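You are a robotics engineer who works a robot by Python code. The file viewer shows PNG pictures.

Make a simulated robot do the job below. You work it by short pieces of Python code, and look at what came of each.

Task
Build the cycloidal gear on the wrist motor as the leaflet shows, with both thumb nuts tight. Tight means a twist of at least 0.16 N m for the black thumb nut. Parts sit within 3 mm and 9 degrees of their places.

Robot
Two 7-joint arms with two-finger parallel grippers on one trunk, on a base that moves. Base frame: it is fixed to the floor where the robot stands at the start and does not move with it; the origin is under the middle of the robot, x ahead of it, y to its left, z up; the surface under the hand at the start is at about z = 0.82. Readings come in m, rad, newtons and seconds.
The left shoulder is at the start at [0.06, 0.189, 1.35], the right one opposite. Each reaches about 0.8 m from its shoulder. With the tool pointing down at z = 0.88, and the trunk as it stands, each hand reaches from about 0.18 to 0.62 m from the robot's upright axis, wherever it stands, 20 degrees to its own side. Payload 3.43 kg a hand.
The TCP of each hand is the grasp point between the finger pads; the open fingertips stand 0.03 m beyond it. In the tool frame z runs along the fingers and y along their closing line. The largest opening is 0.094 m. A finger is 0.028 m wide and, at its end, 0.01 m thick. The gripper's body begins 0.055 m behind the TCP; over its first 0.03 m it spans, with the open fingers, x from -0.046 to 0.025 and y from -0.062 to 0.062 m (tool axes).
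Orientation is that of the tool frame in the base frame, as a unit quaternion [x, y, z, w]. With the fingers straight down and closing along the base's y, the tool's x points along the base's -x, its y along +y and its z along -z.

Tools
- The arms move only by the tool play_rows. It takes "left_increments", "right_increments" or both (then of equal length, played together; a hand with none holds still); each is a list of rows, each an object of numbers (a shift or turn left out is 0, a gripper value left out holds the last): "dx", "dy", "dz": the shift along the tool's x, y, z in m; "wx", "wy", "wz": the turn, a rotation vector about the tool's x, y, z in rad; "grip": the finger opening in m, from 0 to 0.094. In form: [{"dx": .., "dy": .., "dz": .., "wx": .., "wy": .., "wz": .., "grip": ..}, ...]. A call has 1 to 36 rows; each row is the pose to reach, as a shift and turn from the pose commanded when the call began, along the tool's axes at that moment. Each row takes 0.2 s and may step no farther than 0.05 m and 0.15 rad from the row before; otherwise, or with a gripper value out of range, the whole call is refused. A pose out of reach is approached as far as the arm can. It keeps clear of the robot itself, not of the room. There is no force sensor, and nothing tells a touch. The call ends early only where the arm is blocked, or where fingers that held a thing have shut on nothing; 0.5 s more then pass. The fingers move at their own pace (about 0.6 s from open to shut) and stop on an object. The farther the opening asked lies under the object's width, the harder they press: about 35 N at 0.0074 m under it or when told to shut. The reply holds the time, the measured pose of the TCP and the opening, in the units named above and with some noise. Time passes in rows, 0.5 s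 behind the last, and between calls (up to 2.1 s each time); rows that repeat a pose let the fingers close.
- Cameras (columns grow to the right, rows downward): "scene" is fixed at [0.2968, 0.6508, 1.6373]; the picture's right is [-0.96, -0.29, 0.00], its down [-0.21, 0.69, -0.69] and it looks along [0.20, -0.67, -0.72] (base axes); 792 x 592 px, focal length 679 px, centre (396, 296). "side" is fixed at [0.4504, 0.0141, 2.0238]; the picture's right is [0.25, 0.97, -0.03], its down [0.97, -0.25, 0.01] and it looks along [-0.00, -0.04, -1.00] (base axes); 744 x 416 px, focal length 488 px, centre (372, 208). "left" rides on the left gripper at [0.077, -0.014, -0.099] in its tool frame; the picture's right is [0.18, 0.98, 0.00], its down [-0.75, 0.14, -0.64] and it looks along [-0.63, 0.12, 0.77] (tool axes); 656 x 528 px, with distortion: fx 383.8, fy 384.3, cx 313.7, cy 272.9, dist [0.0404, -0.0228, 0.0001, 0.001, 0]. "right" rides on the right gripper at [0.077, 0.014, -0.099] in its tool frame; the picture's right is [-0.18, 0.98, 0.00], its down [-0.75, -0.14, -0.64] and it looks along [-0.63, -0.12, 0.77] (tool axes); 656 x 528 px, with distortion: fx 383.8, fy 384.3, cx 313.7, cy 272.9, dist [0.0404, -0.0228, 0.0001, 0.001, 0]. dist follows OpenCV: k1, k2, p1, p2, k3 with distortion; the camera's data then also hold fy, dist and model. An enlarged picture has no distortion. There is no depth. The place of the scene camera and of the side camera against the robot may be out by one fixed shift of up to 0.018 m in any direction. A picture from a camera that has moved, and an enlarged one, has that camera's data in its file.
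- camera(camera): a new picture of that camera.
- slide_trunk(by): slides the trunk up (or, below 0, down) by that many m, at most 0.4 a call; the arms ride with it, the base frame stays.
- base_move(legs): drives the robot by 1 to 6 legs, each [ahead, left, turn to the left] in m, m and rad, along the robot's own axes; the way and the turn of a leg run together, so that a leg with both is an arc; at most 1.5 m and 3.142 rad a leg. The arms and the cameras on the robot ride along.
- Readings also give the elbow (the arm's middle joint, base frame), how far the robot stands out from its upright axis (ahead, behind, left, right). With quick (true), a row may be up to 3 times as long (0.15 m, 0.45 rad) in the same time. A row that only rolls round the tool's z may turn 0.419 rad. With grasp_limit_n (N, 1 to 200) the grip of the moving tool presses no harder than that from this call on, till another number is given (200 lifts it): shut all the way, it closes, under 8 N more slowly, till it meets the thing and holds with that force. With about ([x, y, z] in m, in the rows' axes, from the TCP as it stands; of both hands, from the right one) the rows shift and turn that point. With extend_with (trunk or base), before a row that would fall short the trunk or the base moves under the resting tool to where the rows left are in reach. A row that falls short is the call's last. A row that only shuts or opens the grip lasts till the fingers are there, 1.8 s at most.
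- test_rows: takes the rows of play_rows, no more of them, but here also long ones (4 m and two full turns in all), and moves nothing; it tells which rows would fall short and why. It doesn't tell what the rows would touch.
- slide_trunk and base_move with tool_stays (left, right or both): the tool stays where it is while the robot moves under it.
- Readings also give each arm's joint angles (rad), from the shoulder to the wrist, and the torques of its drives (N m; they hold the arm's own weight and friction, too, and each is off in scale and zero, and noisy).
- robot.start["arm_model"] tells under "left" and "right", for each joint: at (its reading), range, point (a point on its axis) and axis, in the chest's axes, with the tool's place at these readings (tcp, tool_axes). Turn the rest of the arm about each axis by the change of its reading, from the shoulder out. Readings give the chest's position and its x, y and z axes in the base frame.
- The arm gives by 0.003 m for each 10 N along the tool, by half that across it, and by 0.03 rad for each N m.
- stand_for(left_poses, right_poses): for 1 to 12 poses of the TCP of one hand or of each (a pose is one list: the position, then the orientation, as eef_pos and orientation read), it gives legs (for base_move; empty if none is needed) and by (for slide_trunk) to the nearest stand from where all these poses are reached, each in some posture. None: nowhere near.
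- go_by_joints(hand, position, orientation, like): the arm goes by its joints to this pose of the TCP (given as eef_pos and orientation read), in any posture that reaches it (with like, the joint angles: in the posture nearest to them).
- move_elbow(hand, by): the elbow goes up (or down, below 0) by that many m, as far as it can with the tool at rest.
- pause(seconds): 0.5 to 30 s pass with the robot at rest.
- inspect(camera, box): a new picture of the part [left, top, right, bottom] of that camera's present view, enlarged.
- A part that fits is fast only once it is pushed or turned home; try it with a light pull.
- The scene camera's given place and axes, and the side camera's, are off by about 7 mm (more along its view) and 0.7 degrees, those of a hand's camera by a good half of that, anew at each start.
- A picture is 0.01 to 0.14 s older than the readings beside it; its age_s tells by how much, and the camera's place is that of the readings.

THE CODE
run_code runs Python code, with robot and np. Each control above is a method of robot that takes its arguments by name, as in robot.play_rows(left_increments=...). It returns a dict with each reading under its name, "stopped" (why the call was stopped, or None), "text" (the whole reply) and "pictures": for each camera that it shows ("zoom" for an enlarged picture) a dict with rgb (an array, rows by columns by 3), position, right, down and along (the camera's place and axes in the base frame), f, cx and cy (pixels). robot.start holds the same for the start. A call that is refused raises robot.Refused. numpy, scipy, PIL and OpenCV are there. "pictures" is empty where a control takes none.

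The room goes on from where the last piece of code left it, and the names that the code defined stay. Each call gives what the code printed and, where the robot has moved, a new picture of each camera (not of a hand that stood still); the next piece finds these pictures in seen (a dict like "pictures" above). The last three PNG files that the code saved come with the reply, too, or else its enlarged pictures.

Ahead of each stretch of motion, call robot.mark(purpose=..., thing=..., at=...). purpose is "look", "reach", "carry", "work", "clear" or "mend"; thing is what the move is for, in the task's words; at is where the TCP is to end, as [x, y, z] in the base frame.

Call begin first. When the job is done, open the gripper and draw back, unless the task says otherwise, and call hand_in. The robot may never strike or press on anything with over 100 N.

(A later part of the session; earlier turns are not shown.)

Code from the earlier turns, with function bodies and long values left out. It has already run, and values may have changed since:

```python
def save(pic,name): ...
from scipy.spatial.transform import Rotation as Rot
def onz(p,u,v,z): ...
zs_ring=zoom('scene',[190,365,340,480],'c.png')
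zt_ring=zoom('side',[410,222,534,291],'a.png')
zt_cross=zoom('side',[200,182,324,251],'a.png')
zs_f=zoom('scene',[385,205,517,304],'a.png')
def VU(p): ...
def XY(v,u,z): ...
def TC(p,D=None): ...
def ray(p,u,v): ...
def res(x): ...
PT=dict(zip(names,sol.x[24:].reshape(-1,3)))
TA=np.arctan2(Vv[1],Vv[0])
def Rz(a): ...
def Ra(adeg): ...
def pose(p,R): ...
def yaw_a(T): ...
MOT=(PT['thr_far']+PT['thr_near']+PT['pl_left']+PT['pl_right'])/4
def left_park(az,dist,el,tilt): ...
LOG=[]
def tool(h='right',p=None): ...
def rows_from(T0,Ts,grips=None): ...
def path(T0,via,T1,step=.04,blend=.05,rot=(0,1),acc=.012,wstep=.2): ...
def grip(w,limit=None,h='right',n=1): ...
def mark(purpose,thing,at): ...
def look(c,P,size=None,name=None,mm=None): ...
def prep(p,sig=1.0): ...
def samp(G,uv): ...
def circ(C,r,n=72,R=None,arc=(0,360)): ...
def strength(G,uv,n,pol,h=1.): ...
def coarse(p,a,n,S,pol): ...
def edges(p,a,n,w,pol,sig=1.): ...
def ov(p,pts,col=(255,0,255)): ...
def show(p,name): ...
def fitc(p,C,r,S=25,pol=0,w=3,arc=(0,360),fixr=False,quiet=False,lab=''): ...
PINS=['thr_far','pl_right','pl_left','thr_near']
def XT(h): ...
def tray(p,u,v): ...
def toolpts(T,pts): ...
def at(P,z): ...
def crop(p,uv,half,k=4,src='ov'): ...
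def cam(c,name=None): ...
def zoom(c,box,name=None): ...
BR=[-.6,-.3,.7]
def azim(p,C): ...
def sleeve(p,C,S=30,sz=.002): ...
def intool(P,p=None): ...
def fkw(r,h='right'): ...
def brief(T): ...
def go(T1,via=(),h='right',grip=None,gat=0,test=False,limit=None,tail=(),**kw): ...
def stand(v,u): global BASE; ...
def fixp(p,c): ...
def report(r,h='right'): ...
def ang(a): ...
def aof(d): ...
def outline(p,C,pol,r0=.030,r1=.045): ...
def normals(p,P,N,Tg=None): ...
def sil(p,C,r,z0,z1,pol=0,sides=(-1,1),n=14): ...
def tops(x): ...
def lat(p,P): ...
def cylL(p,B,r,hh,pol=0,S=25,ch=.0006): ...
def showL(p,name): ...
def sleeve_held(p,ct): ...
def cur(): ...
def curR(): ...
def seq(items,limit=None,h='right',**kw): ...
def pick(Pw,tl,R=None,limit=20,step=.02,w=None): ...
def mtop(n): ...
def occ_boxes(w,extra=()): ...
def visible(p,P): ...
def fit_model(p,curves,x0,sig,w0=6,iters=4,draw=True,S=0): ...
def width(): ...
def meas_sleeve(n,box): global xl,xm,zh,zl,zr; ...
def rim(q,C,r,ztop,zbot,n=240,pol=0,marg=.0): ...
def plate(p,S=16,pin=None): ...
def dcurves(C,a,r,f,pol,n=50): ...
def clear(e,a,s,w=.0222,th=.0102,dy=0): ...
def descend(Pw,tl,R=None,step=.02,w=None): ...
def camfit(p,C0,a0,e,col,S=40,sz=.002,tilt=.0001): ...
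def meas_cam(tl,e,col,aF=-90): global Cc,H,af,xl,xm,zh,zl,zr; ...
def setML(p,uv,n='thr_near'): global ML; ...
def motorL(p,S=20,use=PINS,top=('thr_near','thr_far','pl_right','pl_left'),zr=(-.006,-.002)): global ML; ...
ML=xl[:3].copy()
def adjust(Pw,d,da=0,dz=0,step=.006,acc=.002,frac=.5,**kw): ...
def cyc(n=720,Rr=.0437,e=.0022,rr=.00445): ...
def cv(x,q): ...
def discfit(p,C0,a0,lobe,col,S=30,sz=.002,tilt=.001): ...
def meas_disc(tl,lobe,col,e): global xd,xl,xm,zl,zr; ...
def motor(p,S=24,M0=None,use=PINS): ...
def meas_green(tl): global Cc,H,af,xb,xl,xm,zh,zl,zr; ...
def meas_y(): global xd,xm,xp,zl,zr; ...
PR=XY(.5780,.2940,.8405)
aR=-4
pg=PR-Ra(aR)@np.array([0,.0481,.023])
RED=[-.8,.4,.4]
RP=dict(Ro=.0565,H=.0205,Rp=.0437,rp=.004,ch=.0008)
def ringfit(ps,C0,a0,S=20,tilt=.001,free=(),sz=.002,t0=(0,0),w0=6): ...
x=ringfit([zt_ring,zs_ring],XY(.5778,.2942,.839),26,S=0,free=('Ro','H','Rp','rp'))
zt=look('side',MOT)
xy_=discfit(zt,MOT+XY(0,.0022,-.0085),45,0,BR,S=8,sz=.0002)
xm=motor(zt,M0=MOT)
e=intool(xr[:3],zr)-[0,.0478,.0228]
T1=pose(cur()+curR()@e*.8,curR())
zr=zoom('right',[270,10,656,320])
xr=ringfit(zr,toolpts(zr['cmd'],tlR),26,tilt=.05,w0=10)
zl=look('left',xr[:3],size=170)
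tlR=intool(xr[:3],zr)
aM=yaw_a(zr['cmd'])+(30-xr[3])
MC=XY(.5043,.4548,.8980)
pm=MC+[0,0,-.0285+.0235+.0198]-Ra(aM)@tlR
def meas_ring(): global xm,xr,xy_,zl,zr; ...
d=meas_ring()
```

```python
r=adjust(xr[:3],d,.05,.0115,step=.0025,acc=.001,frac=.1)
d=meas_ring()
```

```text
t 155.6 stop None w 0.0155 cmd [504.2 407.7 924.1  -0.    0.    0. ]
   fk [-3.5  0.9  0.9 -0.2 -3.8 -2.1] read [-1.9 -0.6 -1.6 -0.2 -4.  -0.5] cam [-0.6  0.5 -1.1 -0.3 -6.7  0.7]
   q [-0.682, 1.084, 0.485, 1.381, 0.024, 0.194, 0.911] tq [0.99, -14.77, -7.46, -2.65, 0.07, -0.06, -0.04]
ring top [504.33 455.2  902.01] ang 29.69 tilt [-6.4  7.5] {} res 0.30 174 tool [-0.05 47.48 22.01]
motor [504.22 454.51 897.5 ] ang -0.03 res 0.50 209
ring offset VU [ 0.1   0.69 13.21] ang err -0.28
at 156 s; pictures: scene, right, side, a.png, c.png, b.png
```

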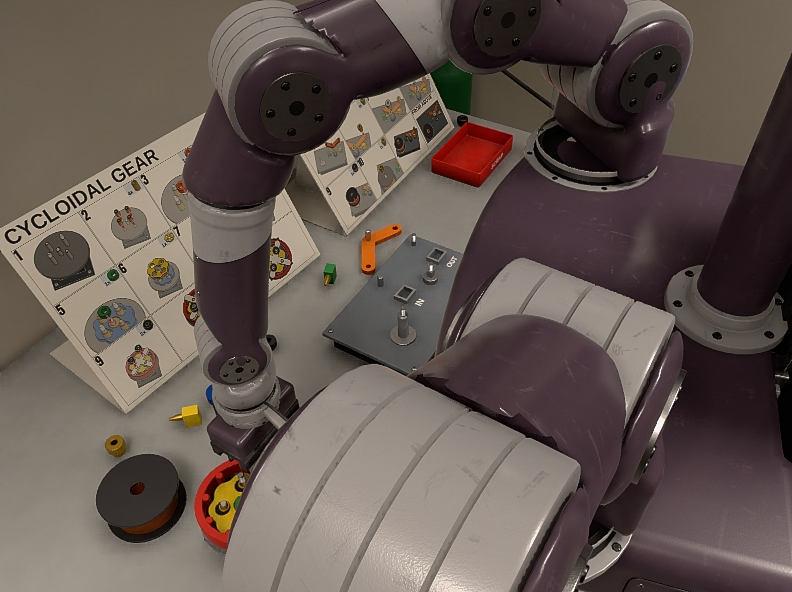

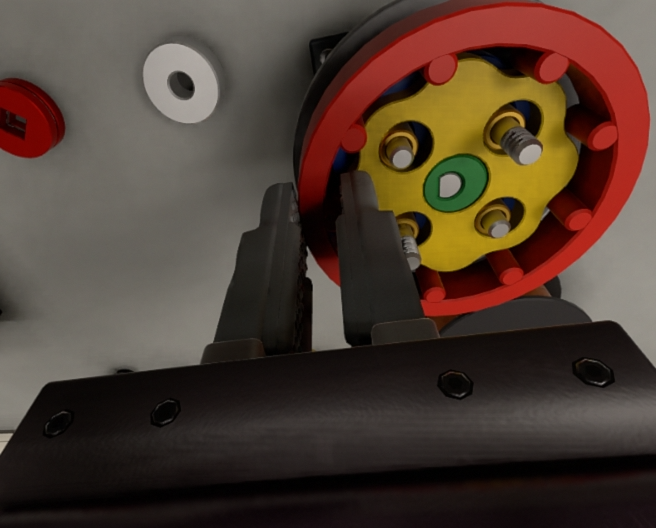

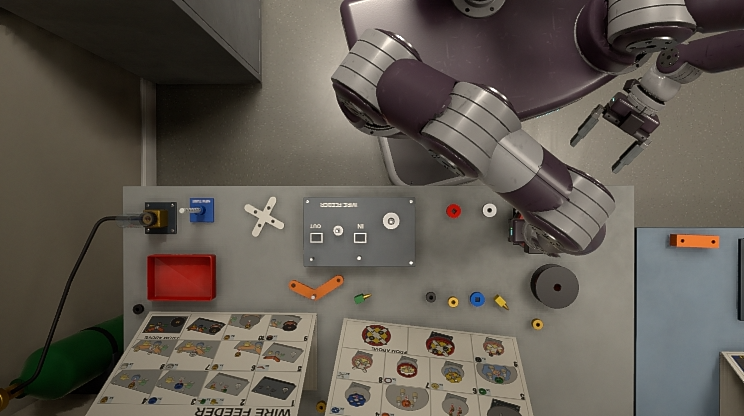

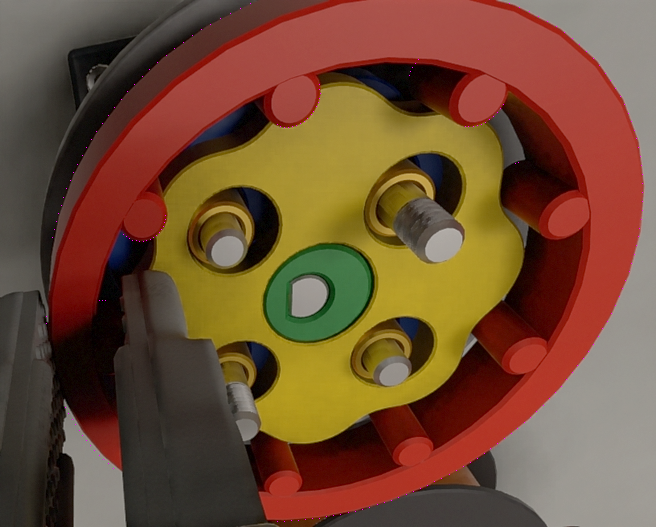

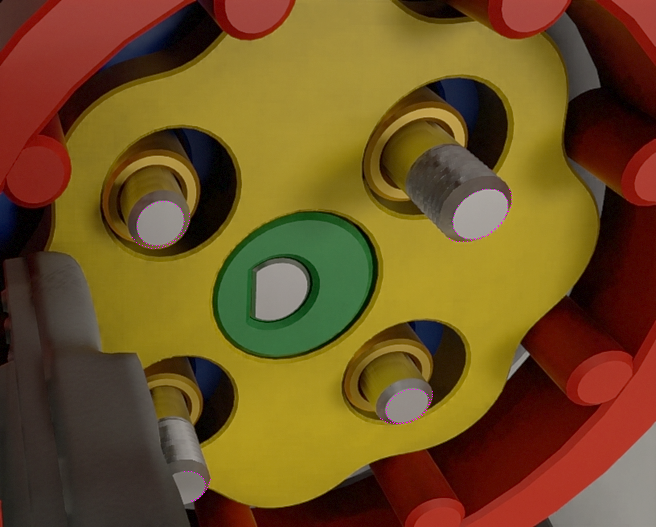

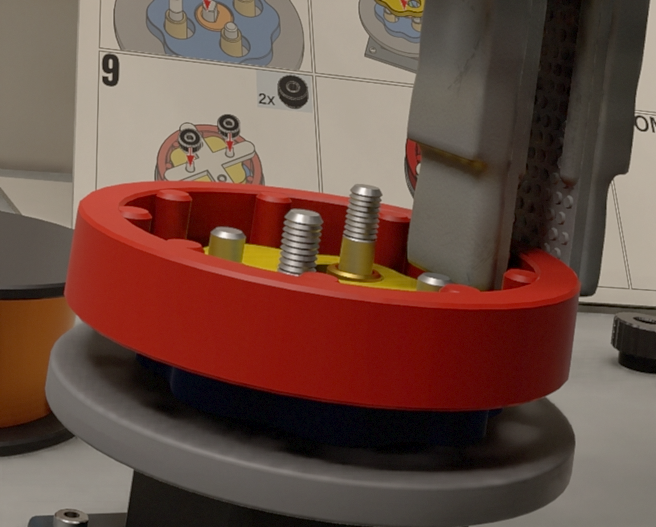

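```python
def motorB(p,S=16,use=PINS,M0=None):
    def cv(x,q):
        t=tops(x);return [(*circ(t[n],.003,40),-1) for n in use]
    x,rs,n=fit_model(p,cv,np.r_[MC if M0 is None else M0,-.1],[.002,.002,.002,.3],w0=8,S=S);print('motorB',np.round(VU(x[:3])*1000,2),'ang %.2f res %.2f'%(x[3],rs),n);return x
zm=zoom('right',[340,80,600,289]);zm['occ']=occ_boxes(width());xm=motorB(zm)
Cr=toolpts(zm['cmd'],tlR);d=Cr-[0,0,.0198]-(xm[:3]+[0,0,-.0285]);print(VU(d)*1000)
r=adjust(Cr,d,.1,d[2]-.0082,step=.002,acc=.001,frac=.1)
zm=zoom('right',[340,80,600,289]);zm['occ']=occ_boxes(width());xm=motorB(zm)
Cr=toolpts(zm['cmd'],tlR);d=Cr-[0,0,.0198]-(xm[:3]+[0,0,-.0285]);print(VU(d)*1000);show(zm,'a.png')
zl=look('left',ML-[0,0,.003],size=170);showL(zl,'b.png')
```

```text
motorB [504.17 454.47 897.46] ang -0.10 res 0.34 133
[ 0.3435  1.1246 12.5025]
t 157.0 stop None w 0.0155 cmd [503.9 406.6 919.7   0.1   0.    0. ]
   fk [-3.8  0.5  1.5  0.1 -2.7 -1.3] read [-1.1  0.1  0.7  0.1 -3.7 -2.5] cam [-1.4  0.2  0.5  0.1 -2.6  0.6]
   q [-0.681, 1.093, 0.489, 1.374, 0.023, 0.187, 0.904] tq [0.89, -14.01, -6.62, -1.47, 0.01, 0.08, 0.05]
motorB [503.63 454.67 896.62] ang 0.25 res 0.30 139
[ 0.321  -0.1885  9.065 ]
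at 157 s; pictures: scene, right, side, a.png, b.png
```

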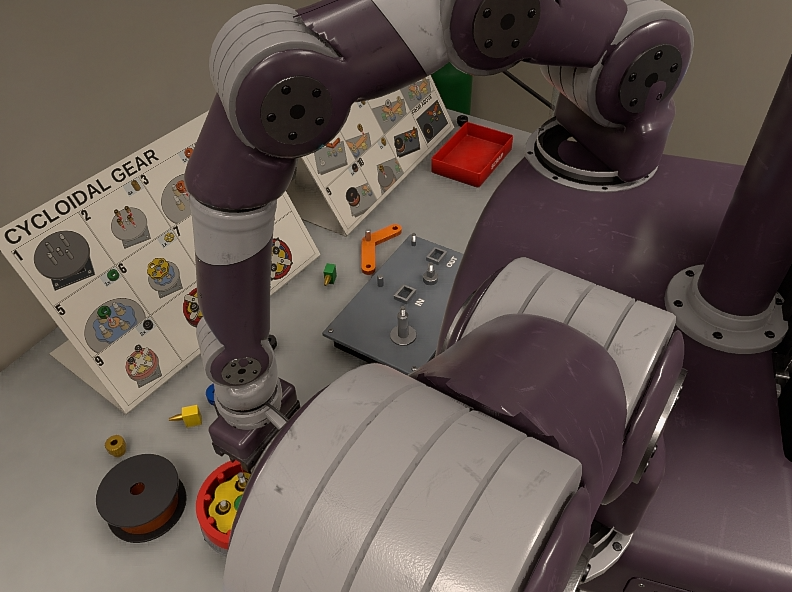

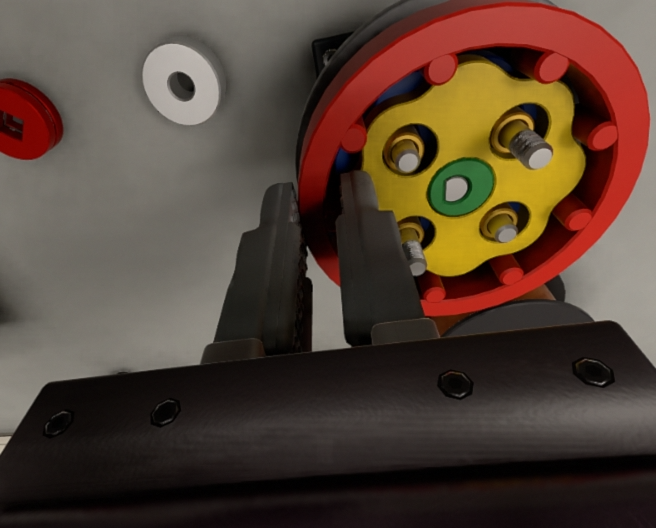

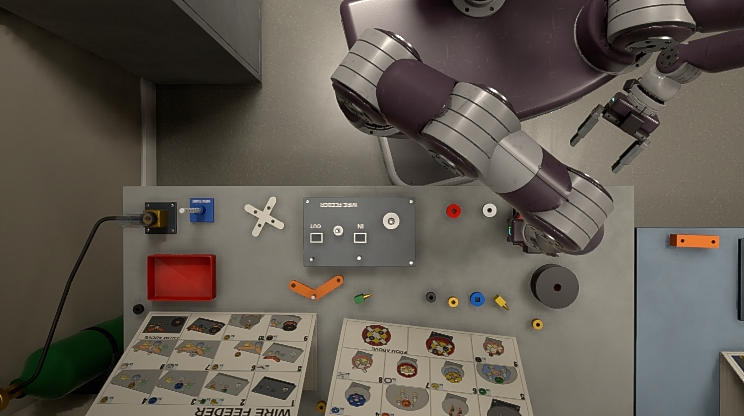

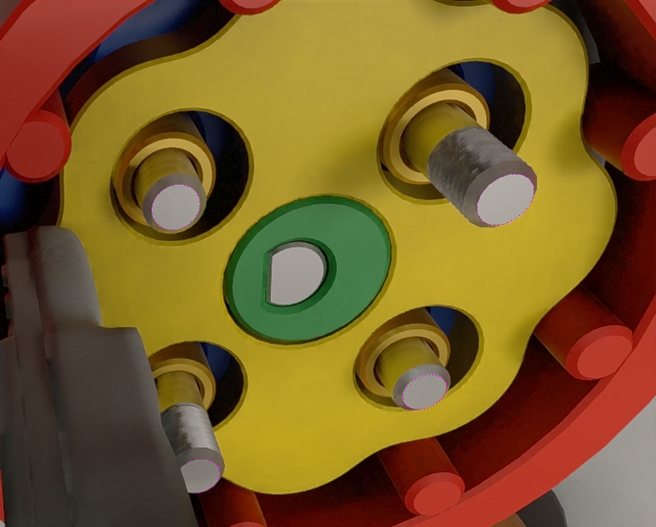

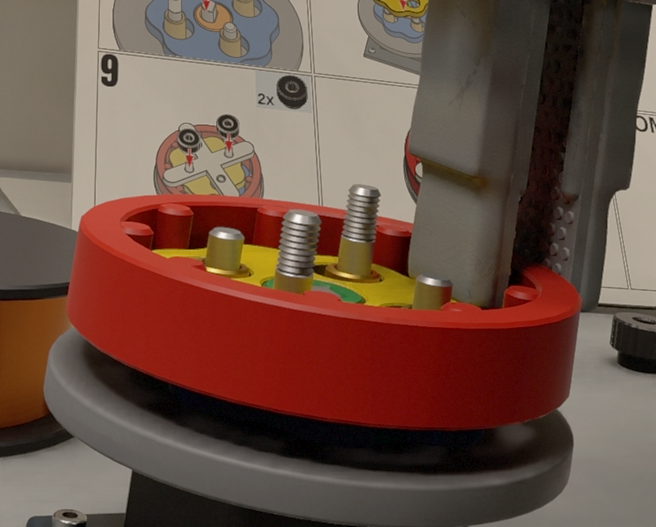

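```python
T1=pose(cur()-[0,0,.0014],curR())
r=seq([(T1,None),(T1,None),(T1,.022)])
zl=look('left',ML-[0,0,.008],size=170);showL(zl,'b.png');zr=zoom('right',[270,10,656,320],'a.png')
```

```text
t 157.8 stop None w 0.0212 cmd [503.9 406.6 918.3   0.1   0.    0. ]
   fk [-2.9  1.3  3.7  0.2  1.3  2.1] read [-0.8  0.   2.1  0.1 -2.  -0.3] cam [ 0.7  0.1  1.5  0.1 -0.9  0.5]
   q [-0.681, 1.091, 0.489, 1.375, 0.017, 0.183, 0.909] tq [-0.51, -12.87, -6.21, -1.66, -0.04, -0.09, 0.05]
at 158 s; pictures: scene, right, side, b.png, a.png
```

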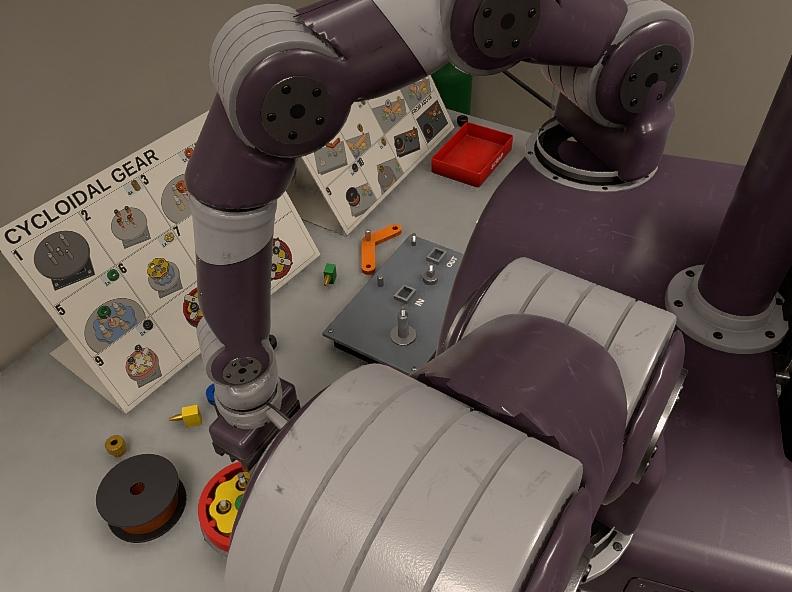

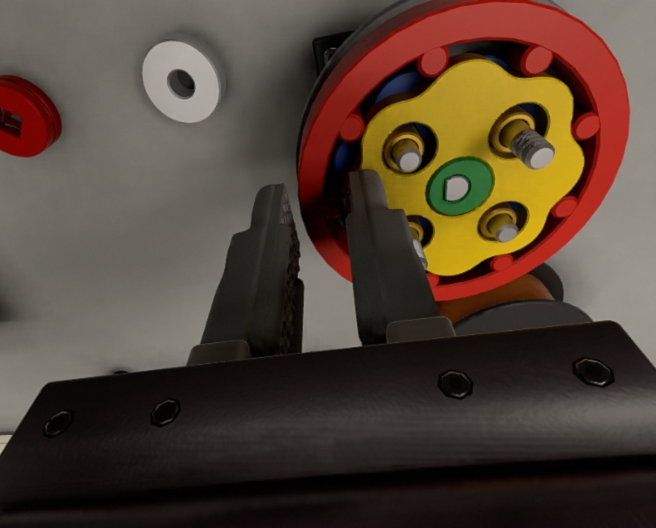

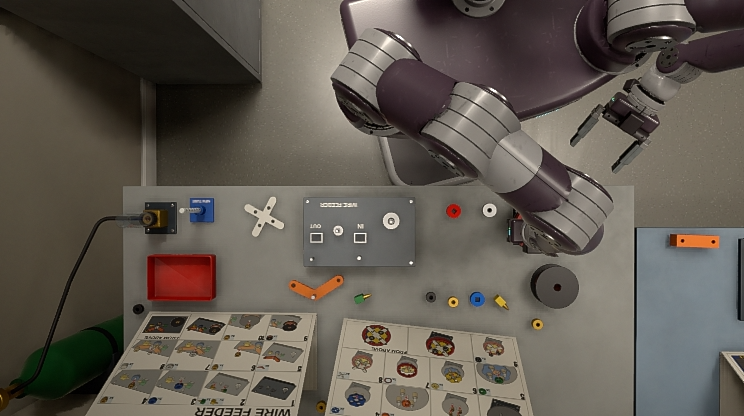

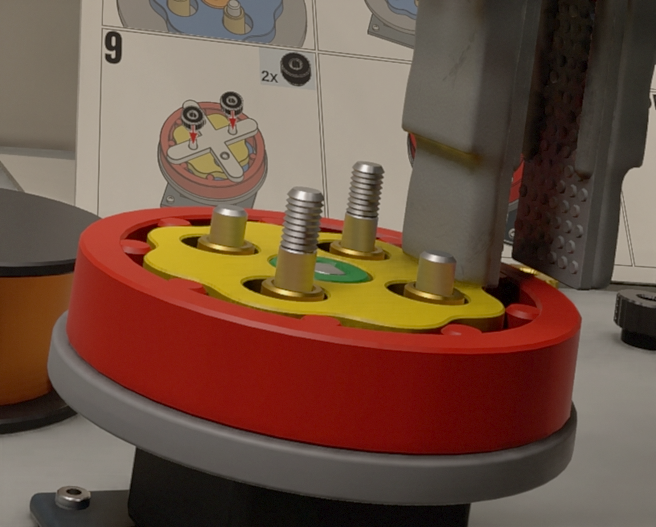

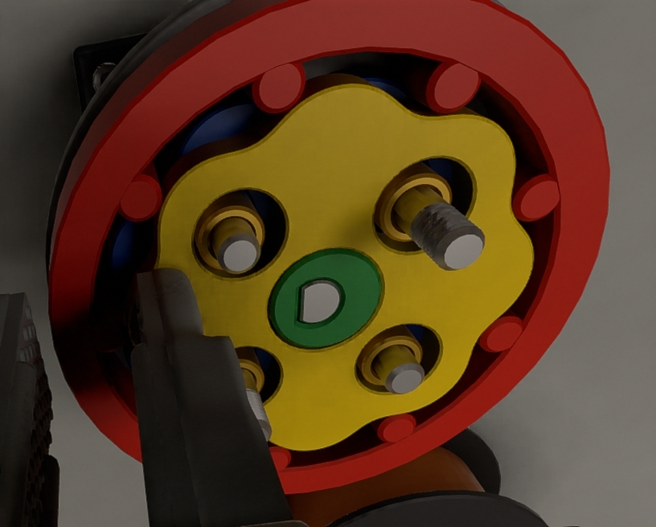

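```python
CP=dict(w=.0097,L=.045,rh=.0044,H=.008)
def crossfit(ps,C0,a0,S=20,tilt=.001,free=(),sz=.002,w0=6,pol=0,holes=True):
    ps=ps if isinstance(ps,list) else [ps];x0=np.r_[C0,a0,0,0,[CP[k] for k in free]];ch=.0005
    def outline(g):
        P=[];N=[]
        for k in range(4):
            R=Rz(k*np.pi/2);s=np.linspace(.012,g['L']-.001,22)
            for sg in(-1,1): P.append(np.c_[s,0*s+sg*g['w'],0*s]@R.T);N.append(np.tile([0,sg,0.],(22,1))@R.T)
            p,n=circ(np.array([g['L'],0,0]),g['w'],18,arc=(-85,95));P.append(p@R.T);N.append(n@R.T)
            if holes: p,n=circ(np.array([.0245,0,0]),g['rh'],30);P.append(p@R.T);N.append(-n@R.T)
        return np.vstack(P),np.vstack(N)
    P0,N0=outline(CP);R0=Rz(np.radians(a0)+TA);ish=np.abs(np.hypot(np.abs(P0[:,:2]).max(1)-.0245,np.abs(P0[:,:2]).min(1))-CP['rh'])<1e-5
    def cv(x,q):
        g=dict(CP);g.update(zip(free,x[6:]));P,N=outline(g);R=Rot.from_rotvec([x[4],x[5],0]).as_matrix()@Rz(np.radians(x[3])+TA)
        v=C0+P0@R0.T-TC(q)[:3,3];s=(v*(N0@R0.T)).sum(1)/np.linalg.norm(v[:,:2],axis=1);th=np.where(ish,.6,.1);far=s>th;near=s<-th
        return [(x[:3]+(P[far]-[0,0,ch])@R.T,N[far]@R.T,pol),(x[:3]+(P[near]-[0,0,g['H']-ch])@R.T,N[near]@R.T,pol)]
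    x,rs,n=fit_model(ps,cv,x0,[.002,.002,sz,2,tilt,tilt]+[.001]*len(free),w0=w0,S=S,iters=5)
    print('cross top',np.round(VU(x[:3])*1000,2),'ang %.2f'%x[3],'tilt',np.round(x[4:6]*1000,1),dict(zip(free,np.round(x[6:]*1000,2))),'res %.2f'%rs,n,'tool',np.round(intool(x[:3],ps[0])*1000,2));return x
PX=XY(.4800,-.1972,.8275);aX=61.5
pg=PX-Ra(aX)@np.array([.0285,0,.025])
mark('reach','white cross',pg)
r=go(pose(at(pg,.885),aX),via=[at(cur(),1.0),XY(.58,.1,1.0),at(pg,.99)],blend=.045,rot=(.2,.8),grip=.034,gat=.3,step=.045,limit=200)
zr=zoom('right',[150,0,490,274]);zr['occ']=occ_boxes(width());save(zr,'c.png')
zt_cross.pop('ov',None);zs_f.pop('ov',None)
x=crossfit([zt_cross,zs_f],PT['cross'],61.5,S=0,free=('w','L','rh','H'),w0=4);show(zs_f,'b.png');CP.update(zip(('w','L','rh','H'),x[6:]))
xc=crossfit(zr,PX,61.5);show(zr,'a.png')
```

```text
t 163.1 stop None w 0.0347 cmd [ 493.6 -172.2  885.    61.5    0.     0. ]
   fk [-3.3  0.8 -1.2  0.2 -3.7  1.4] read [-1.5  0.2 -2.1  0.3 -5.6  0.7] cam [-1.2  1.  -2.2  0.1 -5.7  1.9]
   q [1.138, 1.292, 0.251, 1.602, -1.089, 0.003, -0.876] tq [-0.24, -14.55, -7.01, -1.48, -0.06, 0.09, 0.03]
cross top [ 479.84 -198.69  826.58] ang 61.53 tilt [-0.1  0.2] {'w': np.float64(8.19), 'L': np.float64(46.03), 'rh': np.float64(5.41), 'H': np.float64(9.78)} res 0.31 561 tool [29.89 -0.57 58.42]
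cross top [ 482.83 -196.95  824.94] ang 61.71 tilt [ 0.2 -0.1] {} res 0.32 182 tool [26.89 -2.59 60.07]
at 163 s; pictures: scene, right, side, c.png, b.png, a.png
```

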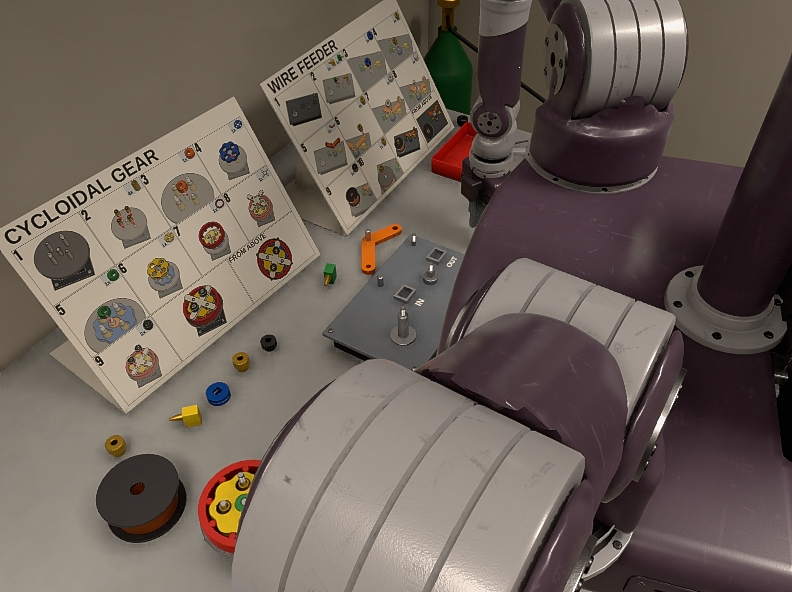

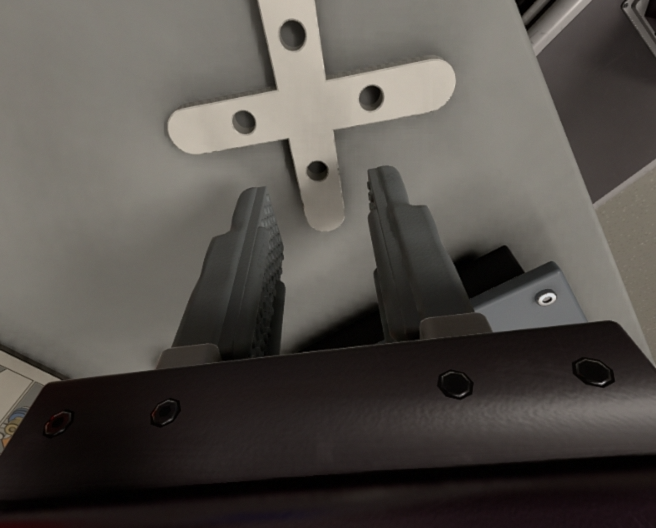

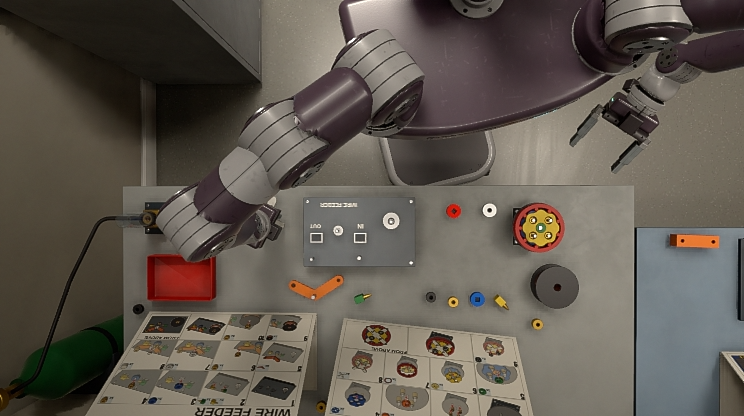

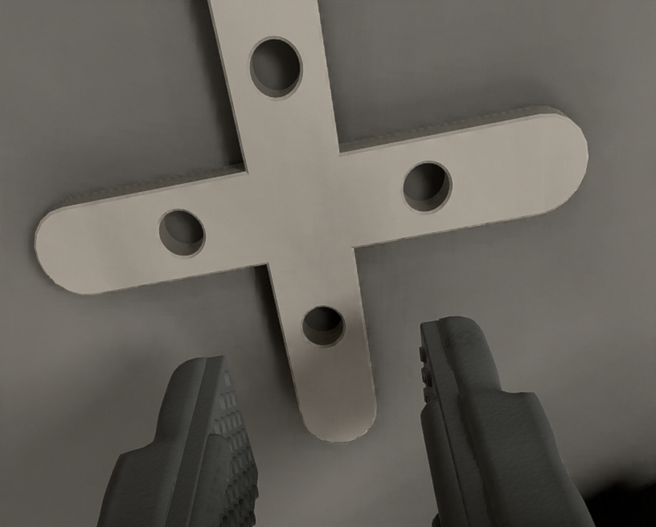

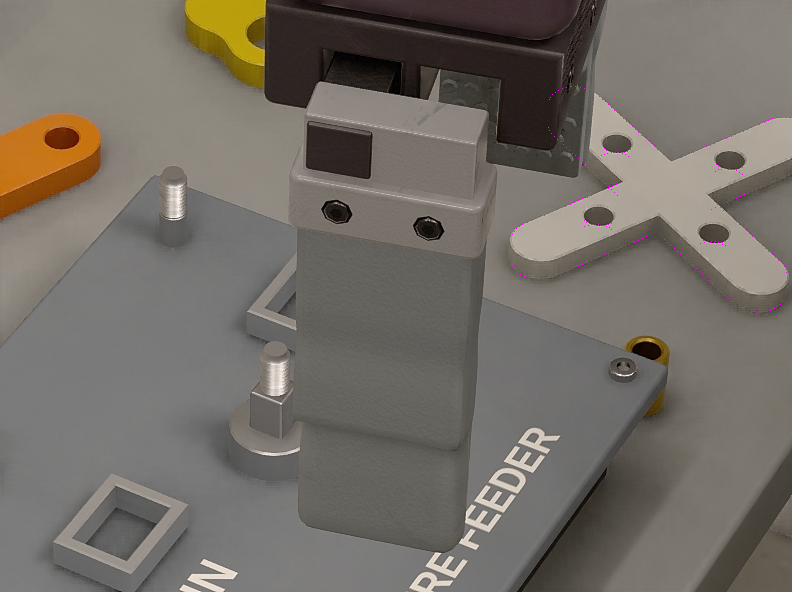

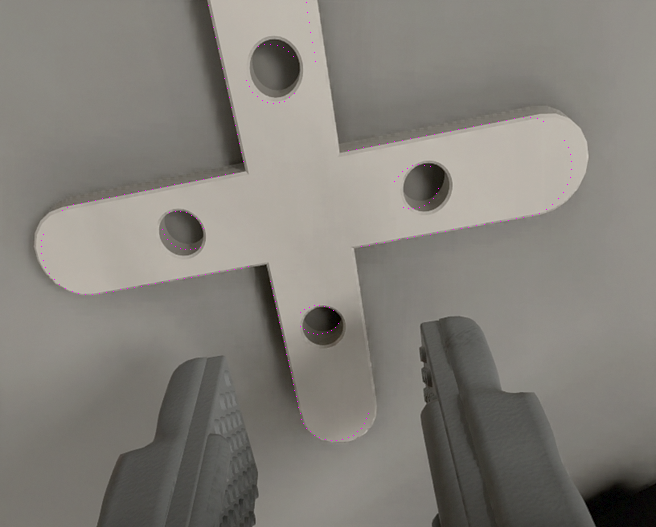

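```python
CP=dict(w=.009,L=.0445,rh=.0043)
def crossfit(ps,C0,a0,S=20,tilt=.001,free=(),sz=.002,w0=6,pol=-1,hp=-1):
    ps=ps if isinstance(ps,list) else [ps];x0=np.r_[C0,a0,0,0,[CP[k] for k in free]]
    def cv(x,q):
        g=dict(CP);g.update(zip(free,x[6:]));R0=Rot.from_rotvec([x[4],x[5],0]).as_matrix()@Rz(np.radians(x[3])+TA);c=[];o=x[:3]-[0,0,.0005]
        for k in range(4):
            R=R0@Rz(k*np.pi/2);s=np.linspace(.012,g['L']-.001,22)
            for sg in(-1,1): c.append((o+np.c_[s,0*s+sg*g['w'],0*s]@R.T,np.tile([0,sg,0.],(22,1))@R.T,pol))
            p,n=circ(np.array([g['L'],0,0]),g['w'],18,arc=(-85,95));c.append((o+p@R.T,n@R.T,pol))
            p,n=circ(np.array([.0245,0,0]),g['rh'],40);c.append((o+p@R.T,-n@R.T,hp))
        return c
    x,rs,n=fit_model(ps,cv,x0,[.002,.002,sz,2,tilt,tilt]+[.001]*len(free),w0=w0,S=S,iters=5)
    print('cross top',np.round(VU(x[:3])*1000,2),'ang %.2f'%x[3],'tilt',np.round(x[4:6]*1000,1),dict(zip(free,np.round(x[6:]*1000,2))),'res %.2f'%rs,n,'tool',np.round(intool(x[:3],ps[0])*1000,2));return x
zr.pop('ov');x=crossfit(zt_cross,PT['cross'],61.5,S=6,free=('w','L','rh'),sz=.0001)
xc=crossfit(zr,PX,61.5,free=('w','L','rh'));show(zr,'a.png');CP.update(zip(('w','L','rh'),xc[6:]))
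a=onz(zs_f,760,290,.8265);o,dd=ray(zs_f,756,309);s=((a-o)[:2]@dd[:2])/(dd[:2]@dd[:2]);print('thickness',a[2]-(o+s*dd)[2])
```

```text
cross top [ 479.73 -197.56  826.57] ang 61.57 tilt [-0.  -0.1] {'w': np.float64(8.94), 'L': np.float64(45.86), 'rh': np.float64(4.46)} res 0.10 408 tool [28.94  0.07 58.43]
cross top [ 480.74 -198.04  828.27] ang 61.71 tilt [-0.2  0.2] {'w': np.float64(9.01), 'L': np.float64(45.94), 'rh': np.float64(4.42)} res 0.20 375 tool [28.84 -1.26 56.75]
thickness 0.0075654113363412545
at 163 s; pictures: a.png
```

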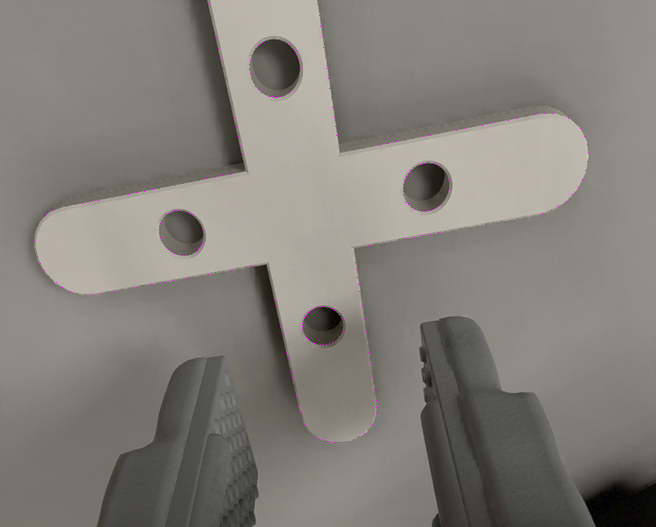

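```python
r=descend(xc[:3],[.0285,0,.0250],w=.028)
zr=zoom('right',[130,0,510,306]);zr['occ']=occ_boxes(width());xc=crossfit(zr,xc[:3],xc[3])
e=intool(xc[:3],zr)-[.0285,0,.0250];assert np.abs(e).max()<.003
T1=pose(cur()+curR()@e*.8,curR())
r=seq([(T1,None),(T1,0)],limit=20)
zr=zoom('right',[130,0,510,306]);zr['occ']=occ_boxes(width());xc=crossfit(zr,xc[:3],xc[3],tilt=.01);tlX=intool(xc[:3],zr);show(zr,'a.png')
assert .0165<width()<.0185 and tlX[2]<.027
aM=yaw_a(zr['cmd'])+(45-xc[3]);MC=XY(.5043,.4548,.8976)
pm=MC+[0,0,.0118+.004+.008]-Ra(aM)@tlX
mark('carry','white cross',pm-[0,0,.024])
r=go(pose(pm,aM),via=[at(cur(),1.01),XY(.60,.1,1.01),at(pm,1.01)],blend=.045,rot=(.2,.85),step=.045)
def meas_cross(S=16):
    global zr,zl,xm,xc,xr,xy_
    zr=zoom('right',[120,0,520,322]);zr['occ']=occ_boxes(width());xc=crossfit(zr,toolpts(zr['cmd'],tlX),45,tilt=.01,S=6,w0=3,pol=[0,0,-1],hp=0)
    zl=look('left',ML,size=170);show(zr,'a.png');showL(zl,'b.png')
meas_cross()
```

```text
t 164.3 stop None w 0.0283 cmd [ 494.3 -173.   853.3   61.5    0.     0. ]
   fk [-3.2  0.6  0.5  0.2 -3.8  1.4] read [-3.2  1.2 -0.2  0.  -6.8  2.3] cam [-1.5  0.  -1.9  0.  -7.4  3.3]
   q [1.138, 1.407, 0.213, 1.525, -1.087, 0.003, -0.878] tq [0.19, -14.98, -6.32, -1.79, -0.04, 0.12, 0.04]
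cross top [ 481.41 -198.86  827.16] ang 61.70 tilt [-0.4  0.1] {} res 0.20 357 tool [28.89 -1.09 26.12]
t 165.2 stop None w 0.0171 cmd [ 495.  -173.7  852.4   61.5    0.     0. ]
   fk [-2.6  0.7  0.2  0.1 -3.7  1.3] read [-1.5  0.3 -0.5  0.  -6.8  2.3] cam [-1.6 -0.3 -0.2  0.1 -7.8  2.4]
   q [1.136, 1.431, 0.173, 1.541, -1.084, 0.003, -0.878] tq [-0.32, -14.71, -6.93, -1.02, -0.02, 0.12, -0.02]
cross top [ 481.11 -198.64  828.04] ang 61.53 tilt [-3.5  1.1] {} res 0.20 329 tool [28.52  0.17 24.37]
t 171.3 stop None w 0.0172 cmd [524.6 474.9 945.8  45.1   0.    0. ]
   fk [-2.9  0.7 -1.2  0.  -1.4 -0.6] read [-2.4  0.3 -2.1 -0.1 -5.5  1.5] cam [-2.5 -0.4 -1.3 -0.2 -5.3 -0.1]
   q [-0.737, 1.415, -0.19, 1.536, 0.01, 0.38, 0.19] tq [0.86, -16.69, -8.42, -3.0, 0.01, 0.1, -0.11]
cross top [504.36 454.89 921.46] ang 44.92 tilt [-3.8 -1.5] {} res 0.20 323 tool [28.35  0.08 24.38]
at 171 s; pictures: scene, right, side, a.png, b.png
```

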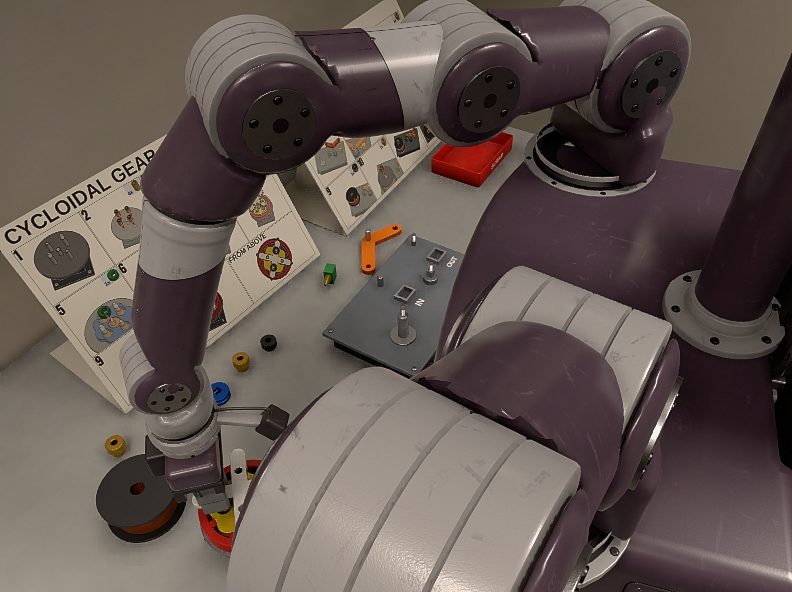

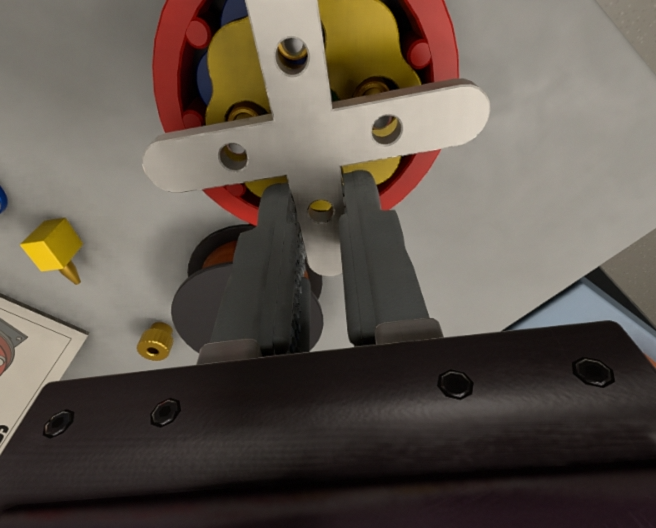

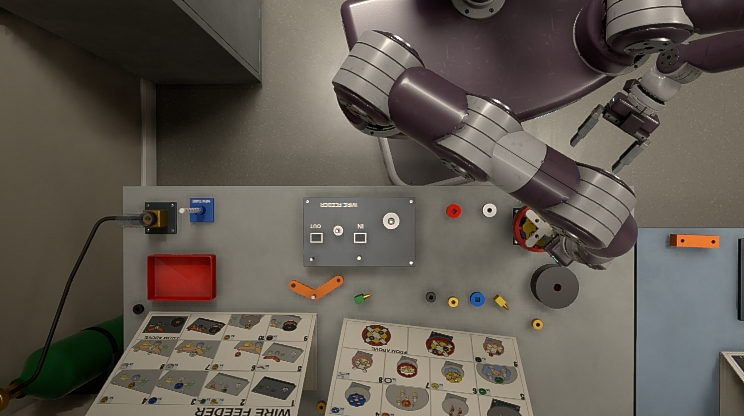

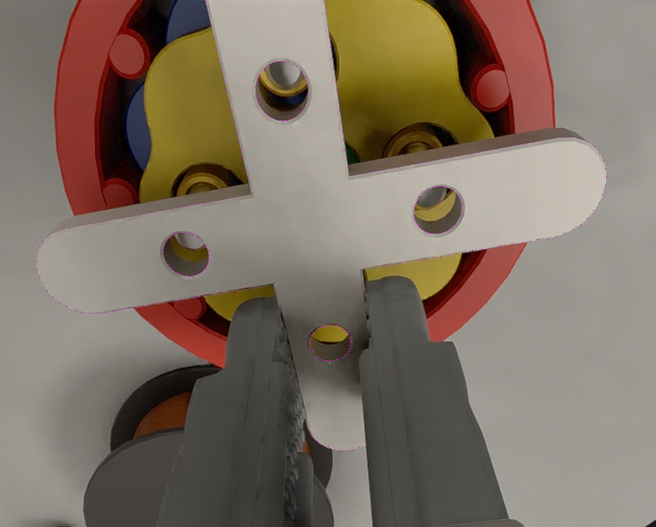

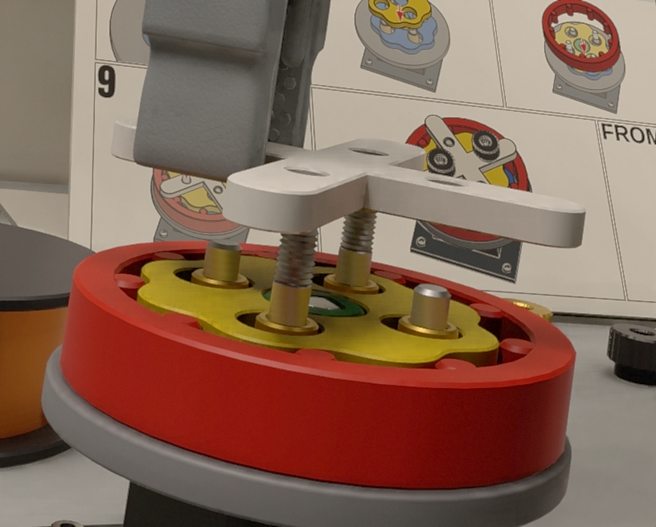

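```python
_vis=visible
def visible(p,P):
    ok=_vis(p,P)
    if 'cross' in p:
        x=p['cross'];o=TC(p)[:3,3];R=Rz(np.radians(x[3])+TA)
        for dz in(0,.004,.008):
            Q=(o+(P-o)*((x[2]-dz-o[2])/(P[:,2]-o[2]))[:,None]-x[:3])@R;a=np.abs(Q[:,:2]).max(1);b=np.abs(Q[:,:2]).min(1)
            ok&=~((b<.0098)&(a<.056)&(np.hypot(a-.0245,b)>.0040)&(P[:,2]<x[2]-dz))
    return ok
def rimfit(p,C0,S=10):
    def cv(y,q): return rim(q,y[:3],RP['Ro'],y[2]-.0008,None,pol=RED,marg=.004)
    y,rs,n=fit_model(p,cv,C0,[.002,.002,.002],w0=5,S=S);print('rim',VU(y)*1000,rs,n);return y
p=[l[4] for l in LOG if l[1]['t']==157.8][0];p['occ']=occ_boxes(.0212);x1=motorB(p,S=6);x2=ringfit(p,x1[:3]-[0,0,.0085],30,S=4,w0=3);RINGREL=x2[:3]-x1[:3];print('ring rel',VU(RINGREL)*1000)
zr['cross']=xc;y=rimfit(zr,MC+RINGREL);print('by ring',VU(y-RINGREL)*1000)
zm=zoom('right',[205,20,415,189]);zm['cross']=xc;xm=motorB(zm,S=0,M0=y-RINGREL,use=['thr_near','thr_far','pl_right']);show(zm,'a.png')
d=xc[:3]-[0,0,.008]-xm[:3]-[0,0,.0118];print(VU(d)*1000,xc[3]-45-xm[3])
```

```text
motorB [503.48 455.01 895.29] ang -0.00 res 0.28 111
ring top [504.14 454.4  886.53] ang 30.20 tilt [-0.7  0.4] {} res 0.61 200 tool [-0.43 47.75 31.89]
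ring rel [ 0.6579 -0.6053 -8.7675]
rim [505.0852 453.6307 890.177 ] 0.1810253069353733 81
by ring [504.4273 454.236  898.9445]
motorB [504.35 454.25 900.58] ang -0.37 res 0.61 28
[0.0163 0.6409 1.0812] 0.29446628901217015
at 171 s; pictures: a.png
```

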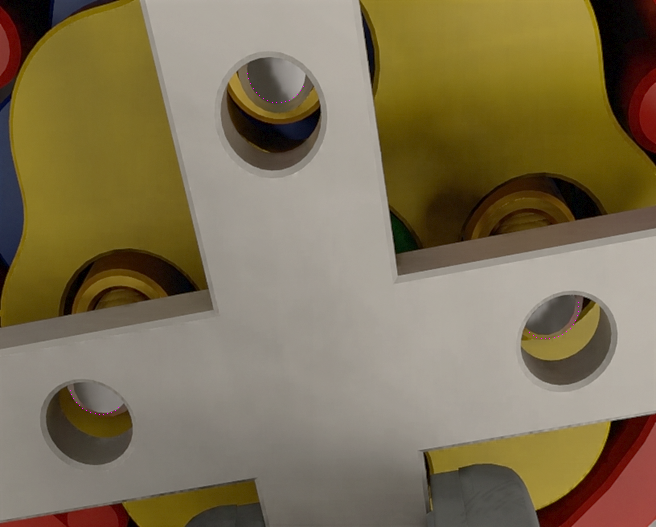

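```python
r=adjust(xc[:3],XY(0,.0004,0),0,.0115,step=.0025,acc=.001,frac=.08)
meas_cross()
zm=zoom('right',[195,20,425,205]);zm['cross']=xc;xm=motorB(zm,S=20,M0=MC+[0,0,.001],use=['thr_near','thr_far','pl_right']);show(zm,'a.png')
d=xc[:3]-[0,0,.008]-xm[:3]+[0,0,.008];print(VU(d)*1000,xc[3]-45-xm[3])
```

```text
t 172.8 stop None w 0.0172 cmd [524.6 474.5 934.3  45.1   0.    0. ]
   fk [-2.5 -0.1 -0.5 -0.1 -3.7 -3.9] read [-1.2  0.3 -0.2 -0.1 -3.5 -2. ] cam [-1.7  0.5 -0.8 -0.2 -5.8 -1.6]
   q [-0.735, 1.445, -0.187, 1.508, 0.01, 0.379, 0.19] tq [0.4, -16.72, -8.79, -3.23, 0.03, -0.03, -0.14]
cross top [504.31 454.46 910.02] ang 44.89 tilt [-5.7  0.5] {} res 0.20 319 tool [28.35  0.09 24.4 ]
motorB [504.33 454.81 897.48] ang -0.03 res 0.11 101
[-0.0189 -0.3437 12.5373] -0.0783201576129442
at 173 s; pictures: scene, right, side, b.png, a.png
```

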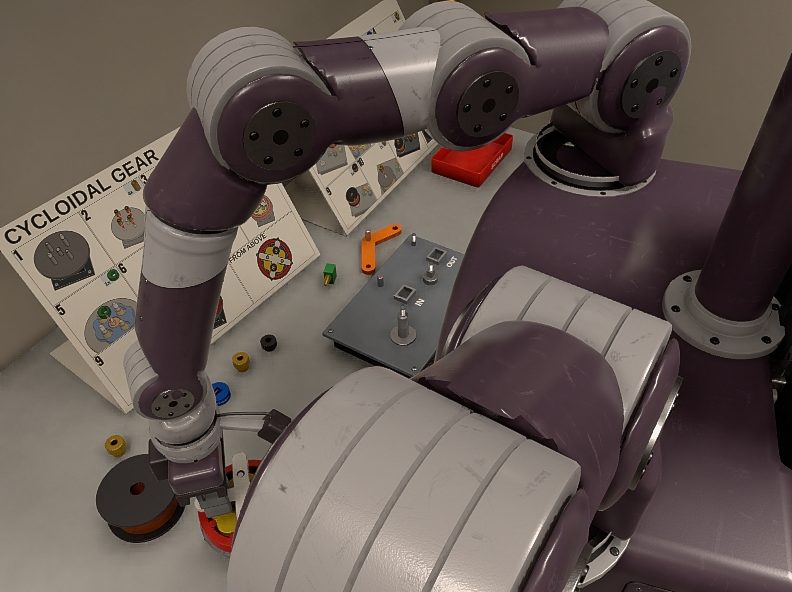

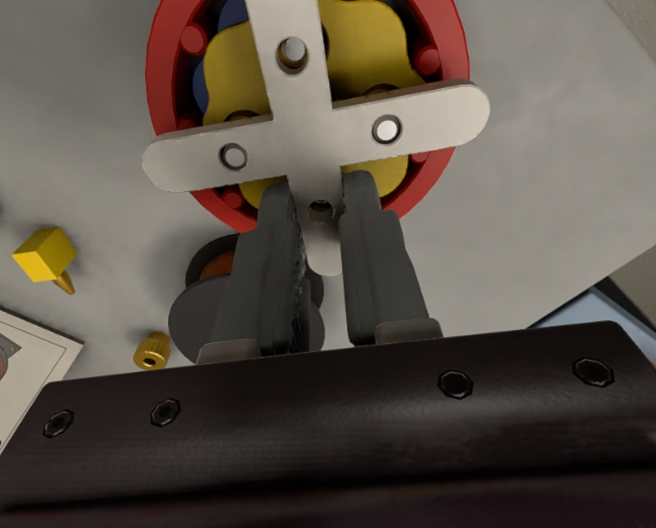

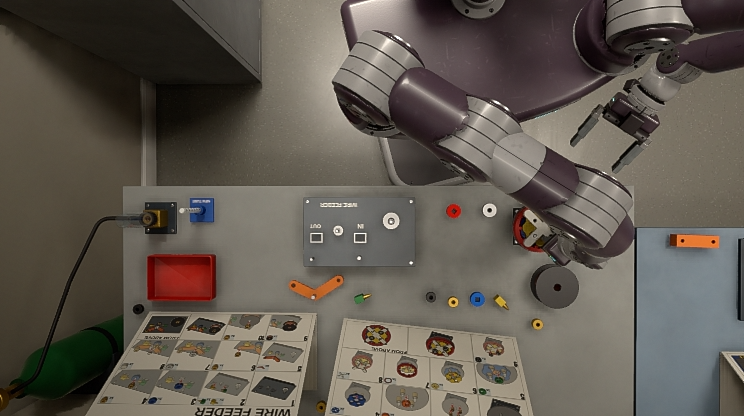

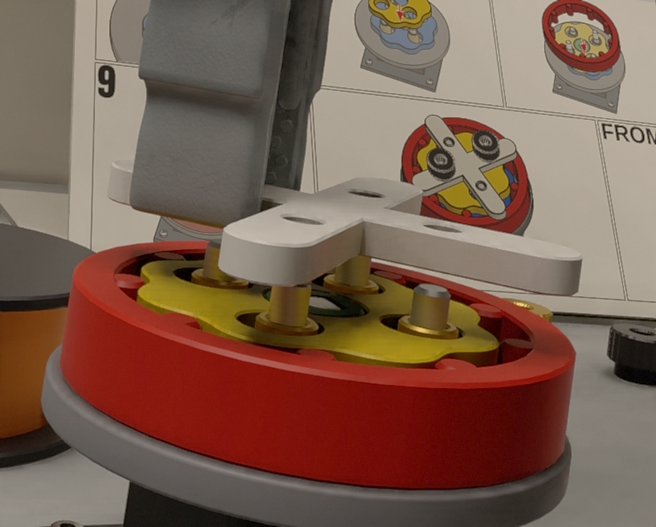

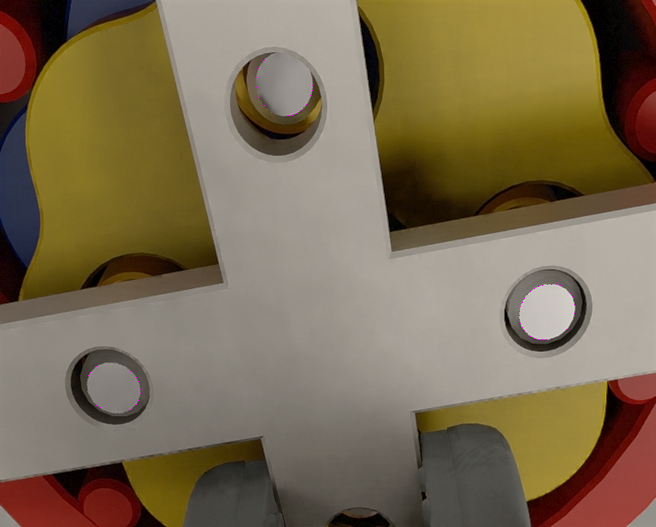

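```python
r=adjust(xc[:3],XY(0,-.0002,0),0,.0124,step=.003,acc=.001,frac=.08)
meas_cross()
zm=zoom('right',[195,20,435,213]);xm=motorB(zm,S=20,use=['thr_near','thr_far','pl_right']);show(zm,'a.png')
d=xc[:3]-[0,0,.008]-xm[:3]+[0,0,.008];print(VU(d)*1000,xc[3]-45-xm[3])
```

```text
t 174.4 stop None w 0.0172 cmd [524.6 474.7 921.9  45.1   0.    0. ]
   fk [-1.8  0.1  0.2 -0.2 -3.5 -1.5] read [-0.4 -0.2 -1.7 -0.1 -4.5 -0.2] cam [-0.2 -0.8 -0.3 -0.3 -5.6 -2. ]
   q [-0.733, 1.478, -0.182, 1.473, 0.014, 0.374, 0.185] tq [0.94, -16.65, -8.45, -3.09, -0.13, 0.09, -0.01]
cross top [504.26 454.7  897.68] ang 44.79 tilt [-6.6 -0.6] {} res 0.30 280 tool [28.38  0.11 24.31]
motorB [503.81 455.03 897.14] ang -0.03 res 0.11 120
[ 0.4457 -0.3323  0.5442] -0.18296442344773667
at 174 s; pictures: scene, right, side, b.png, a.png
```

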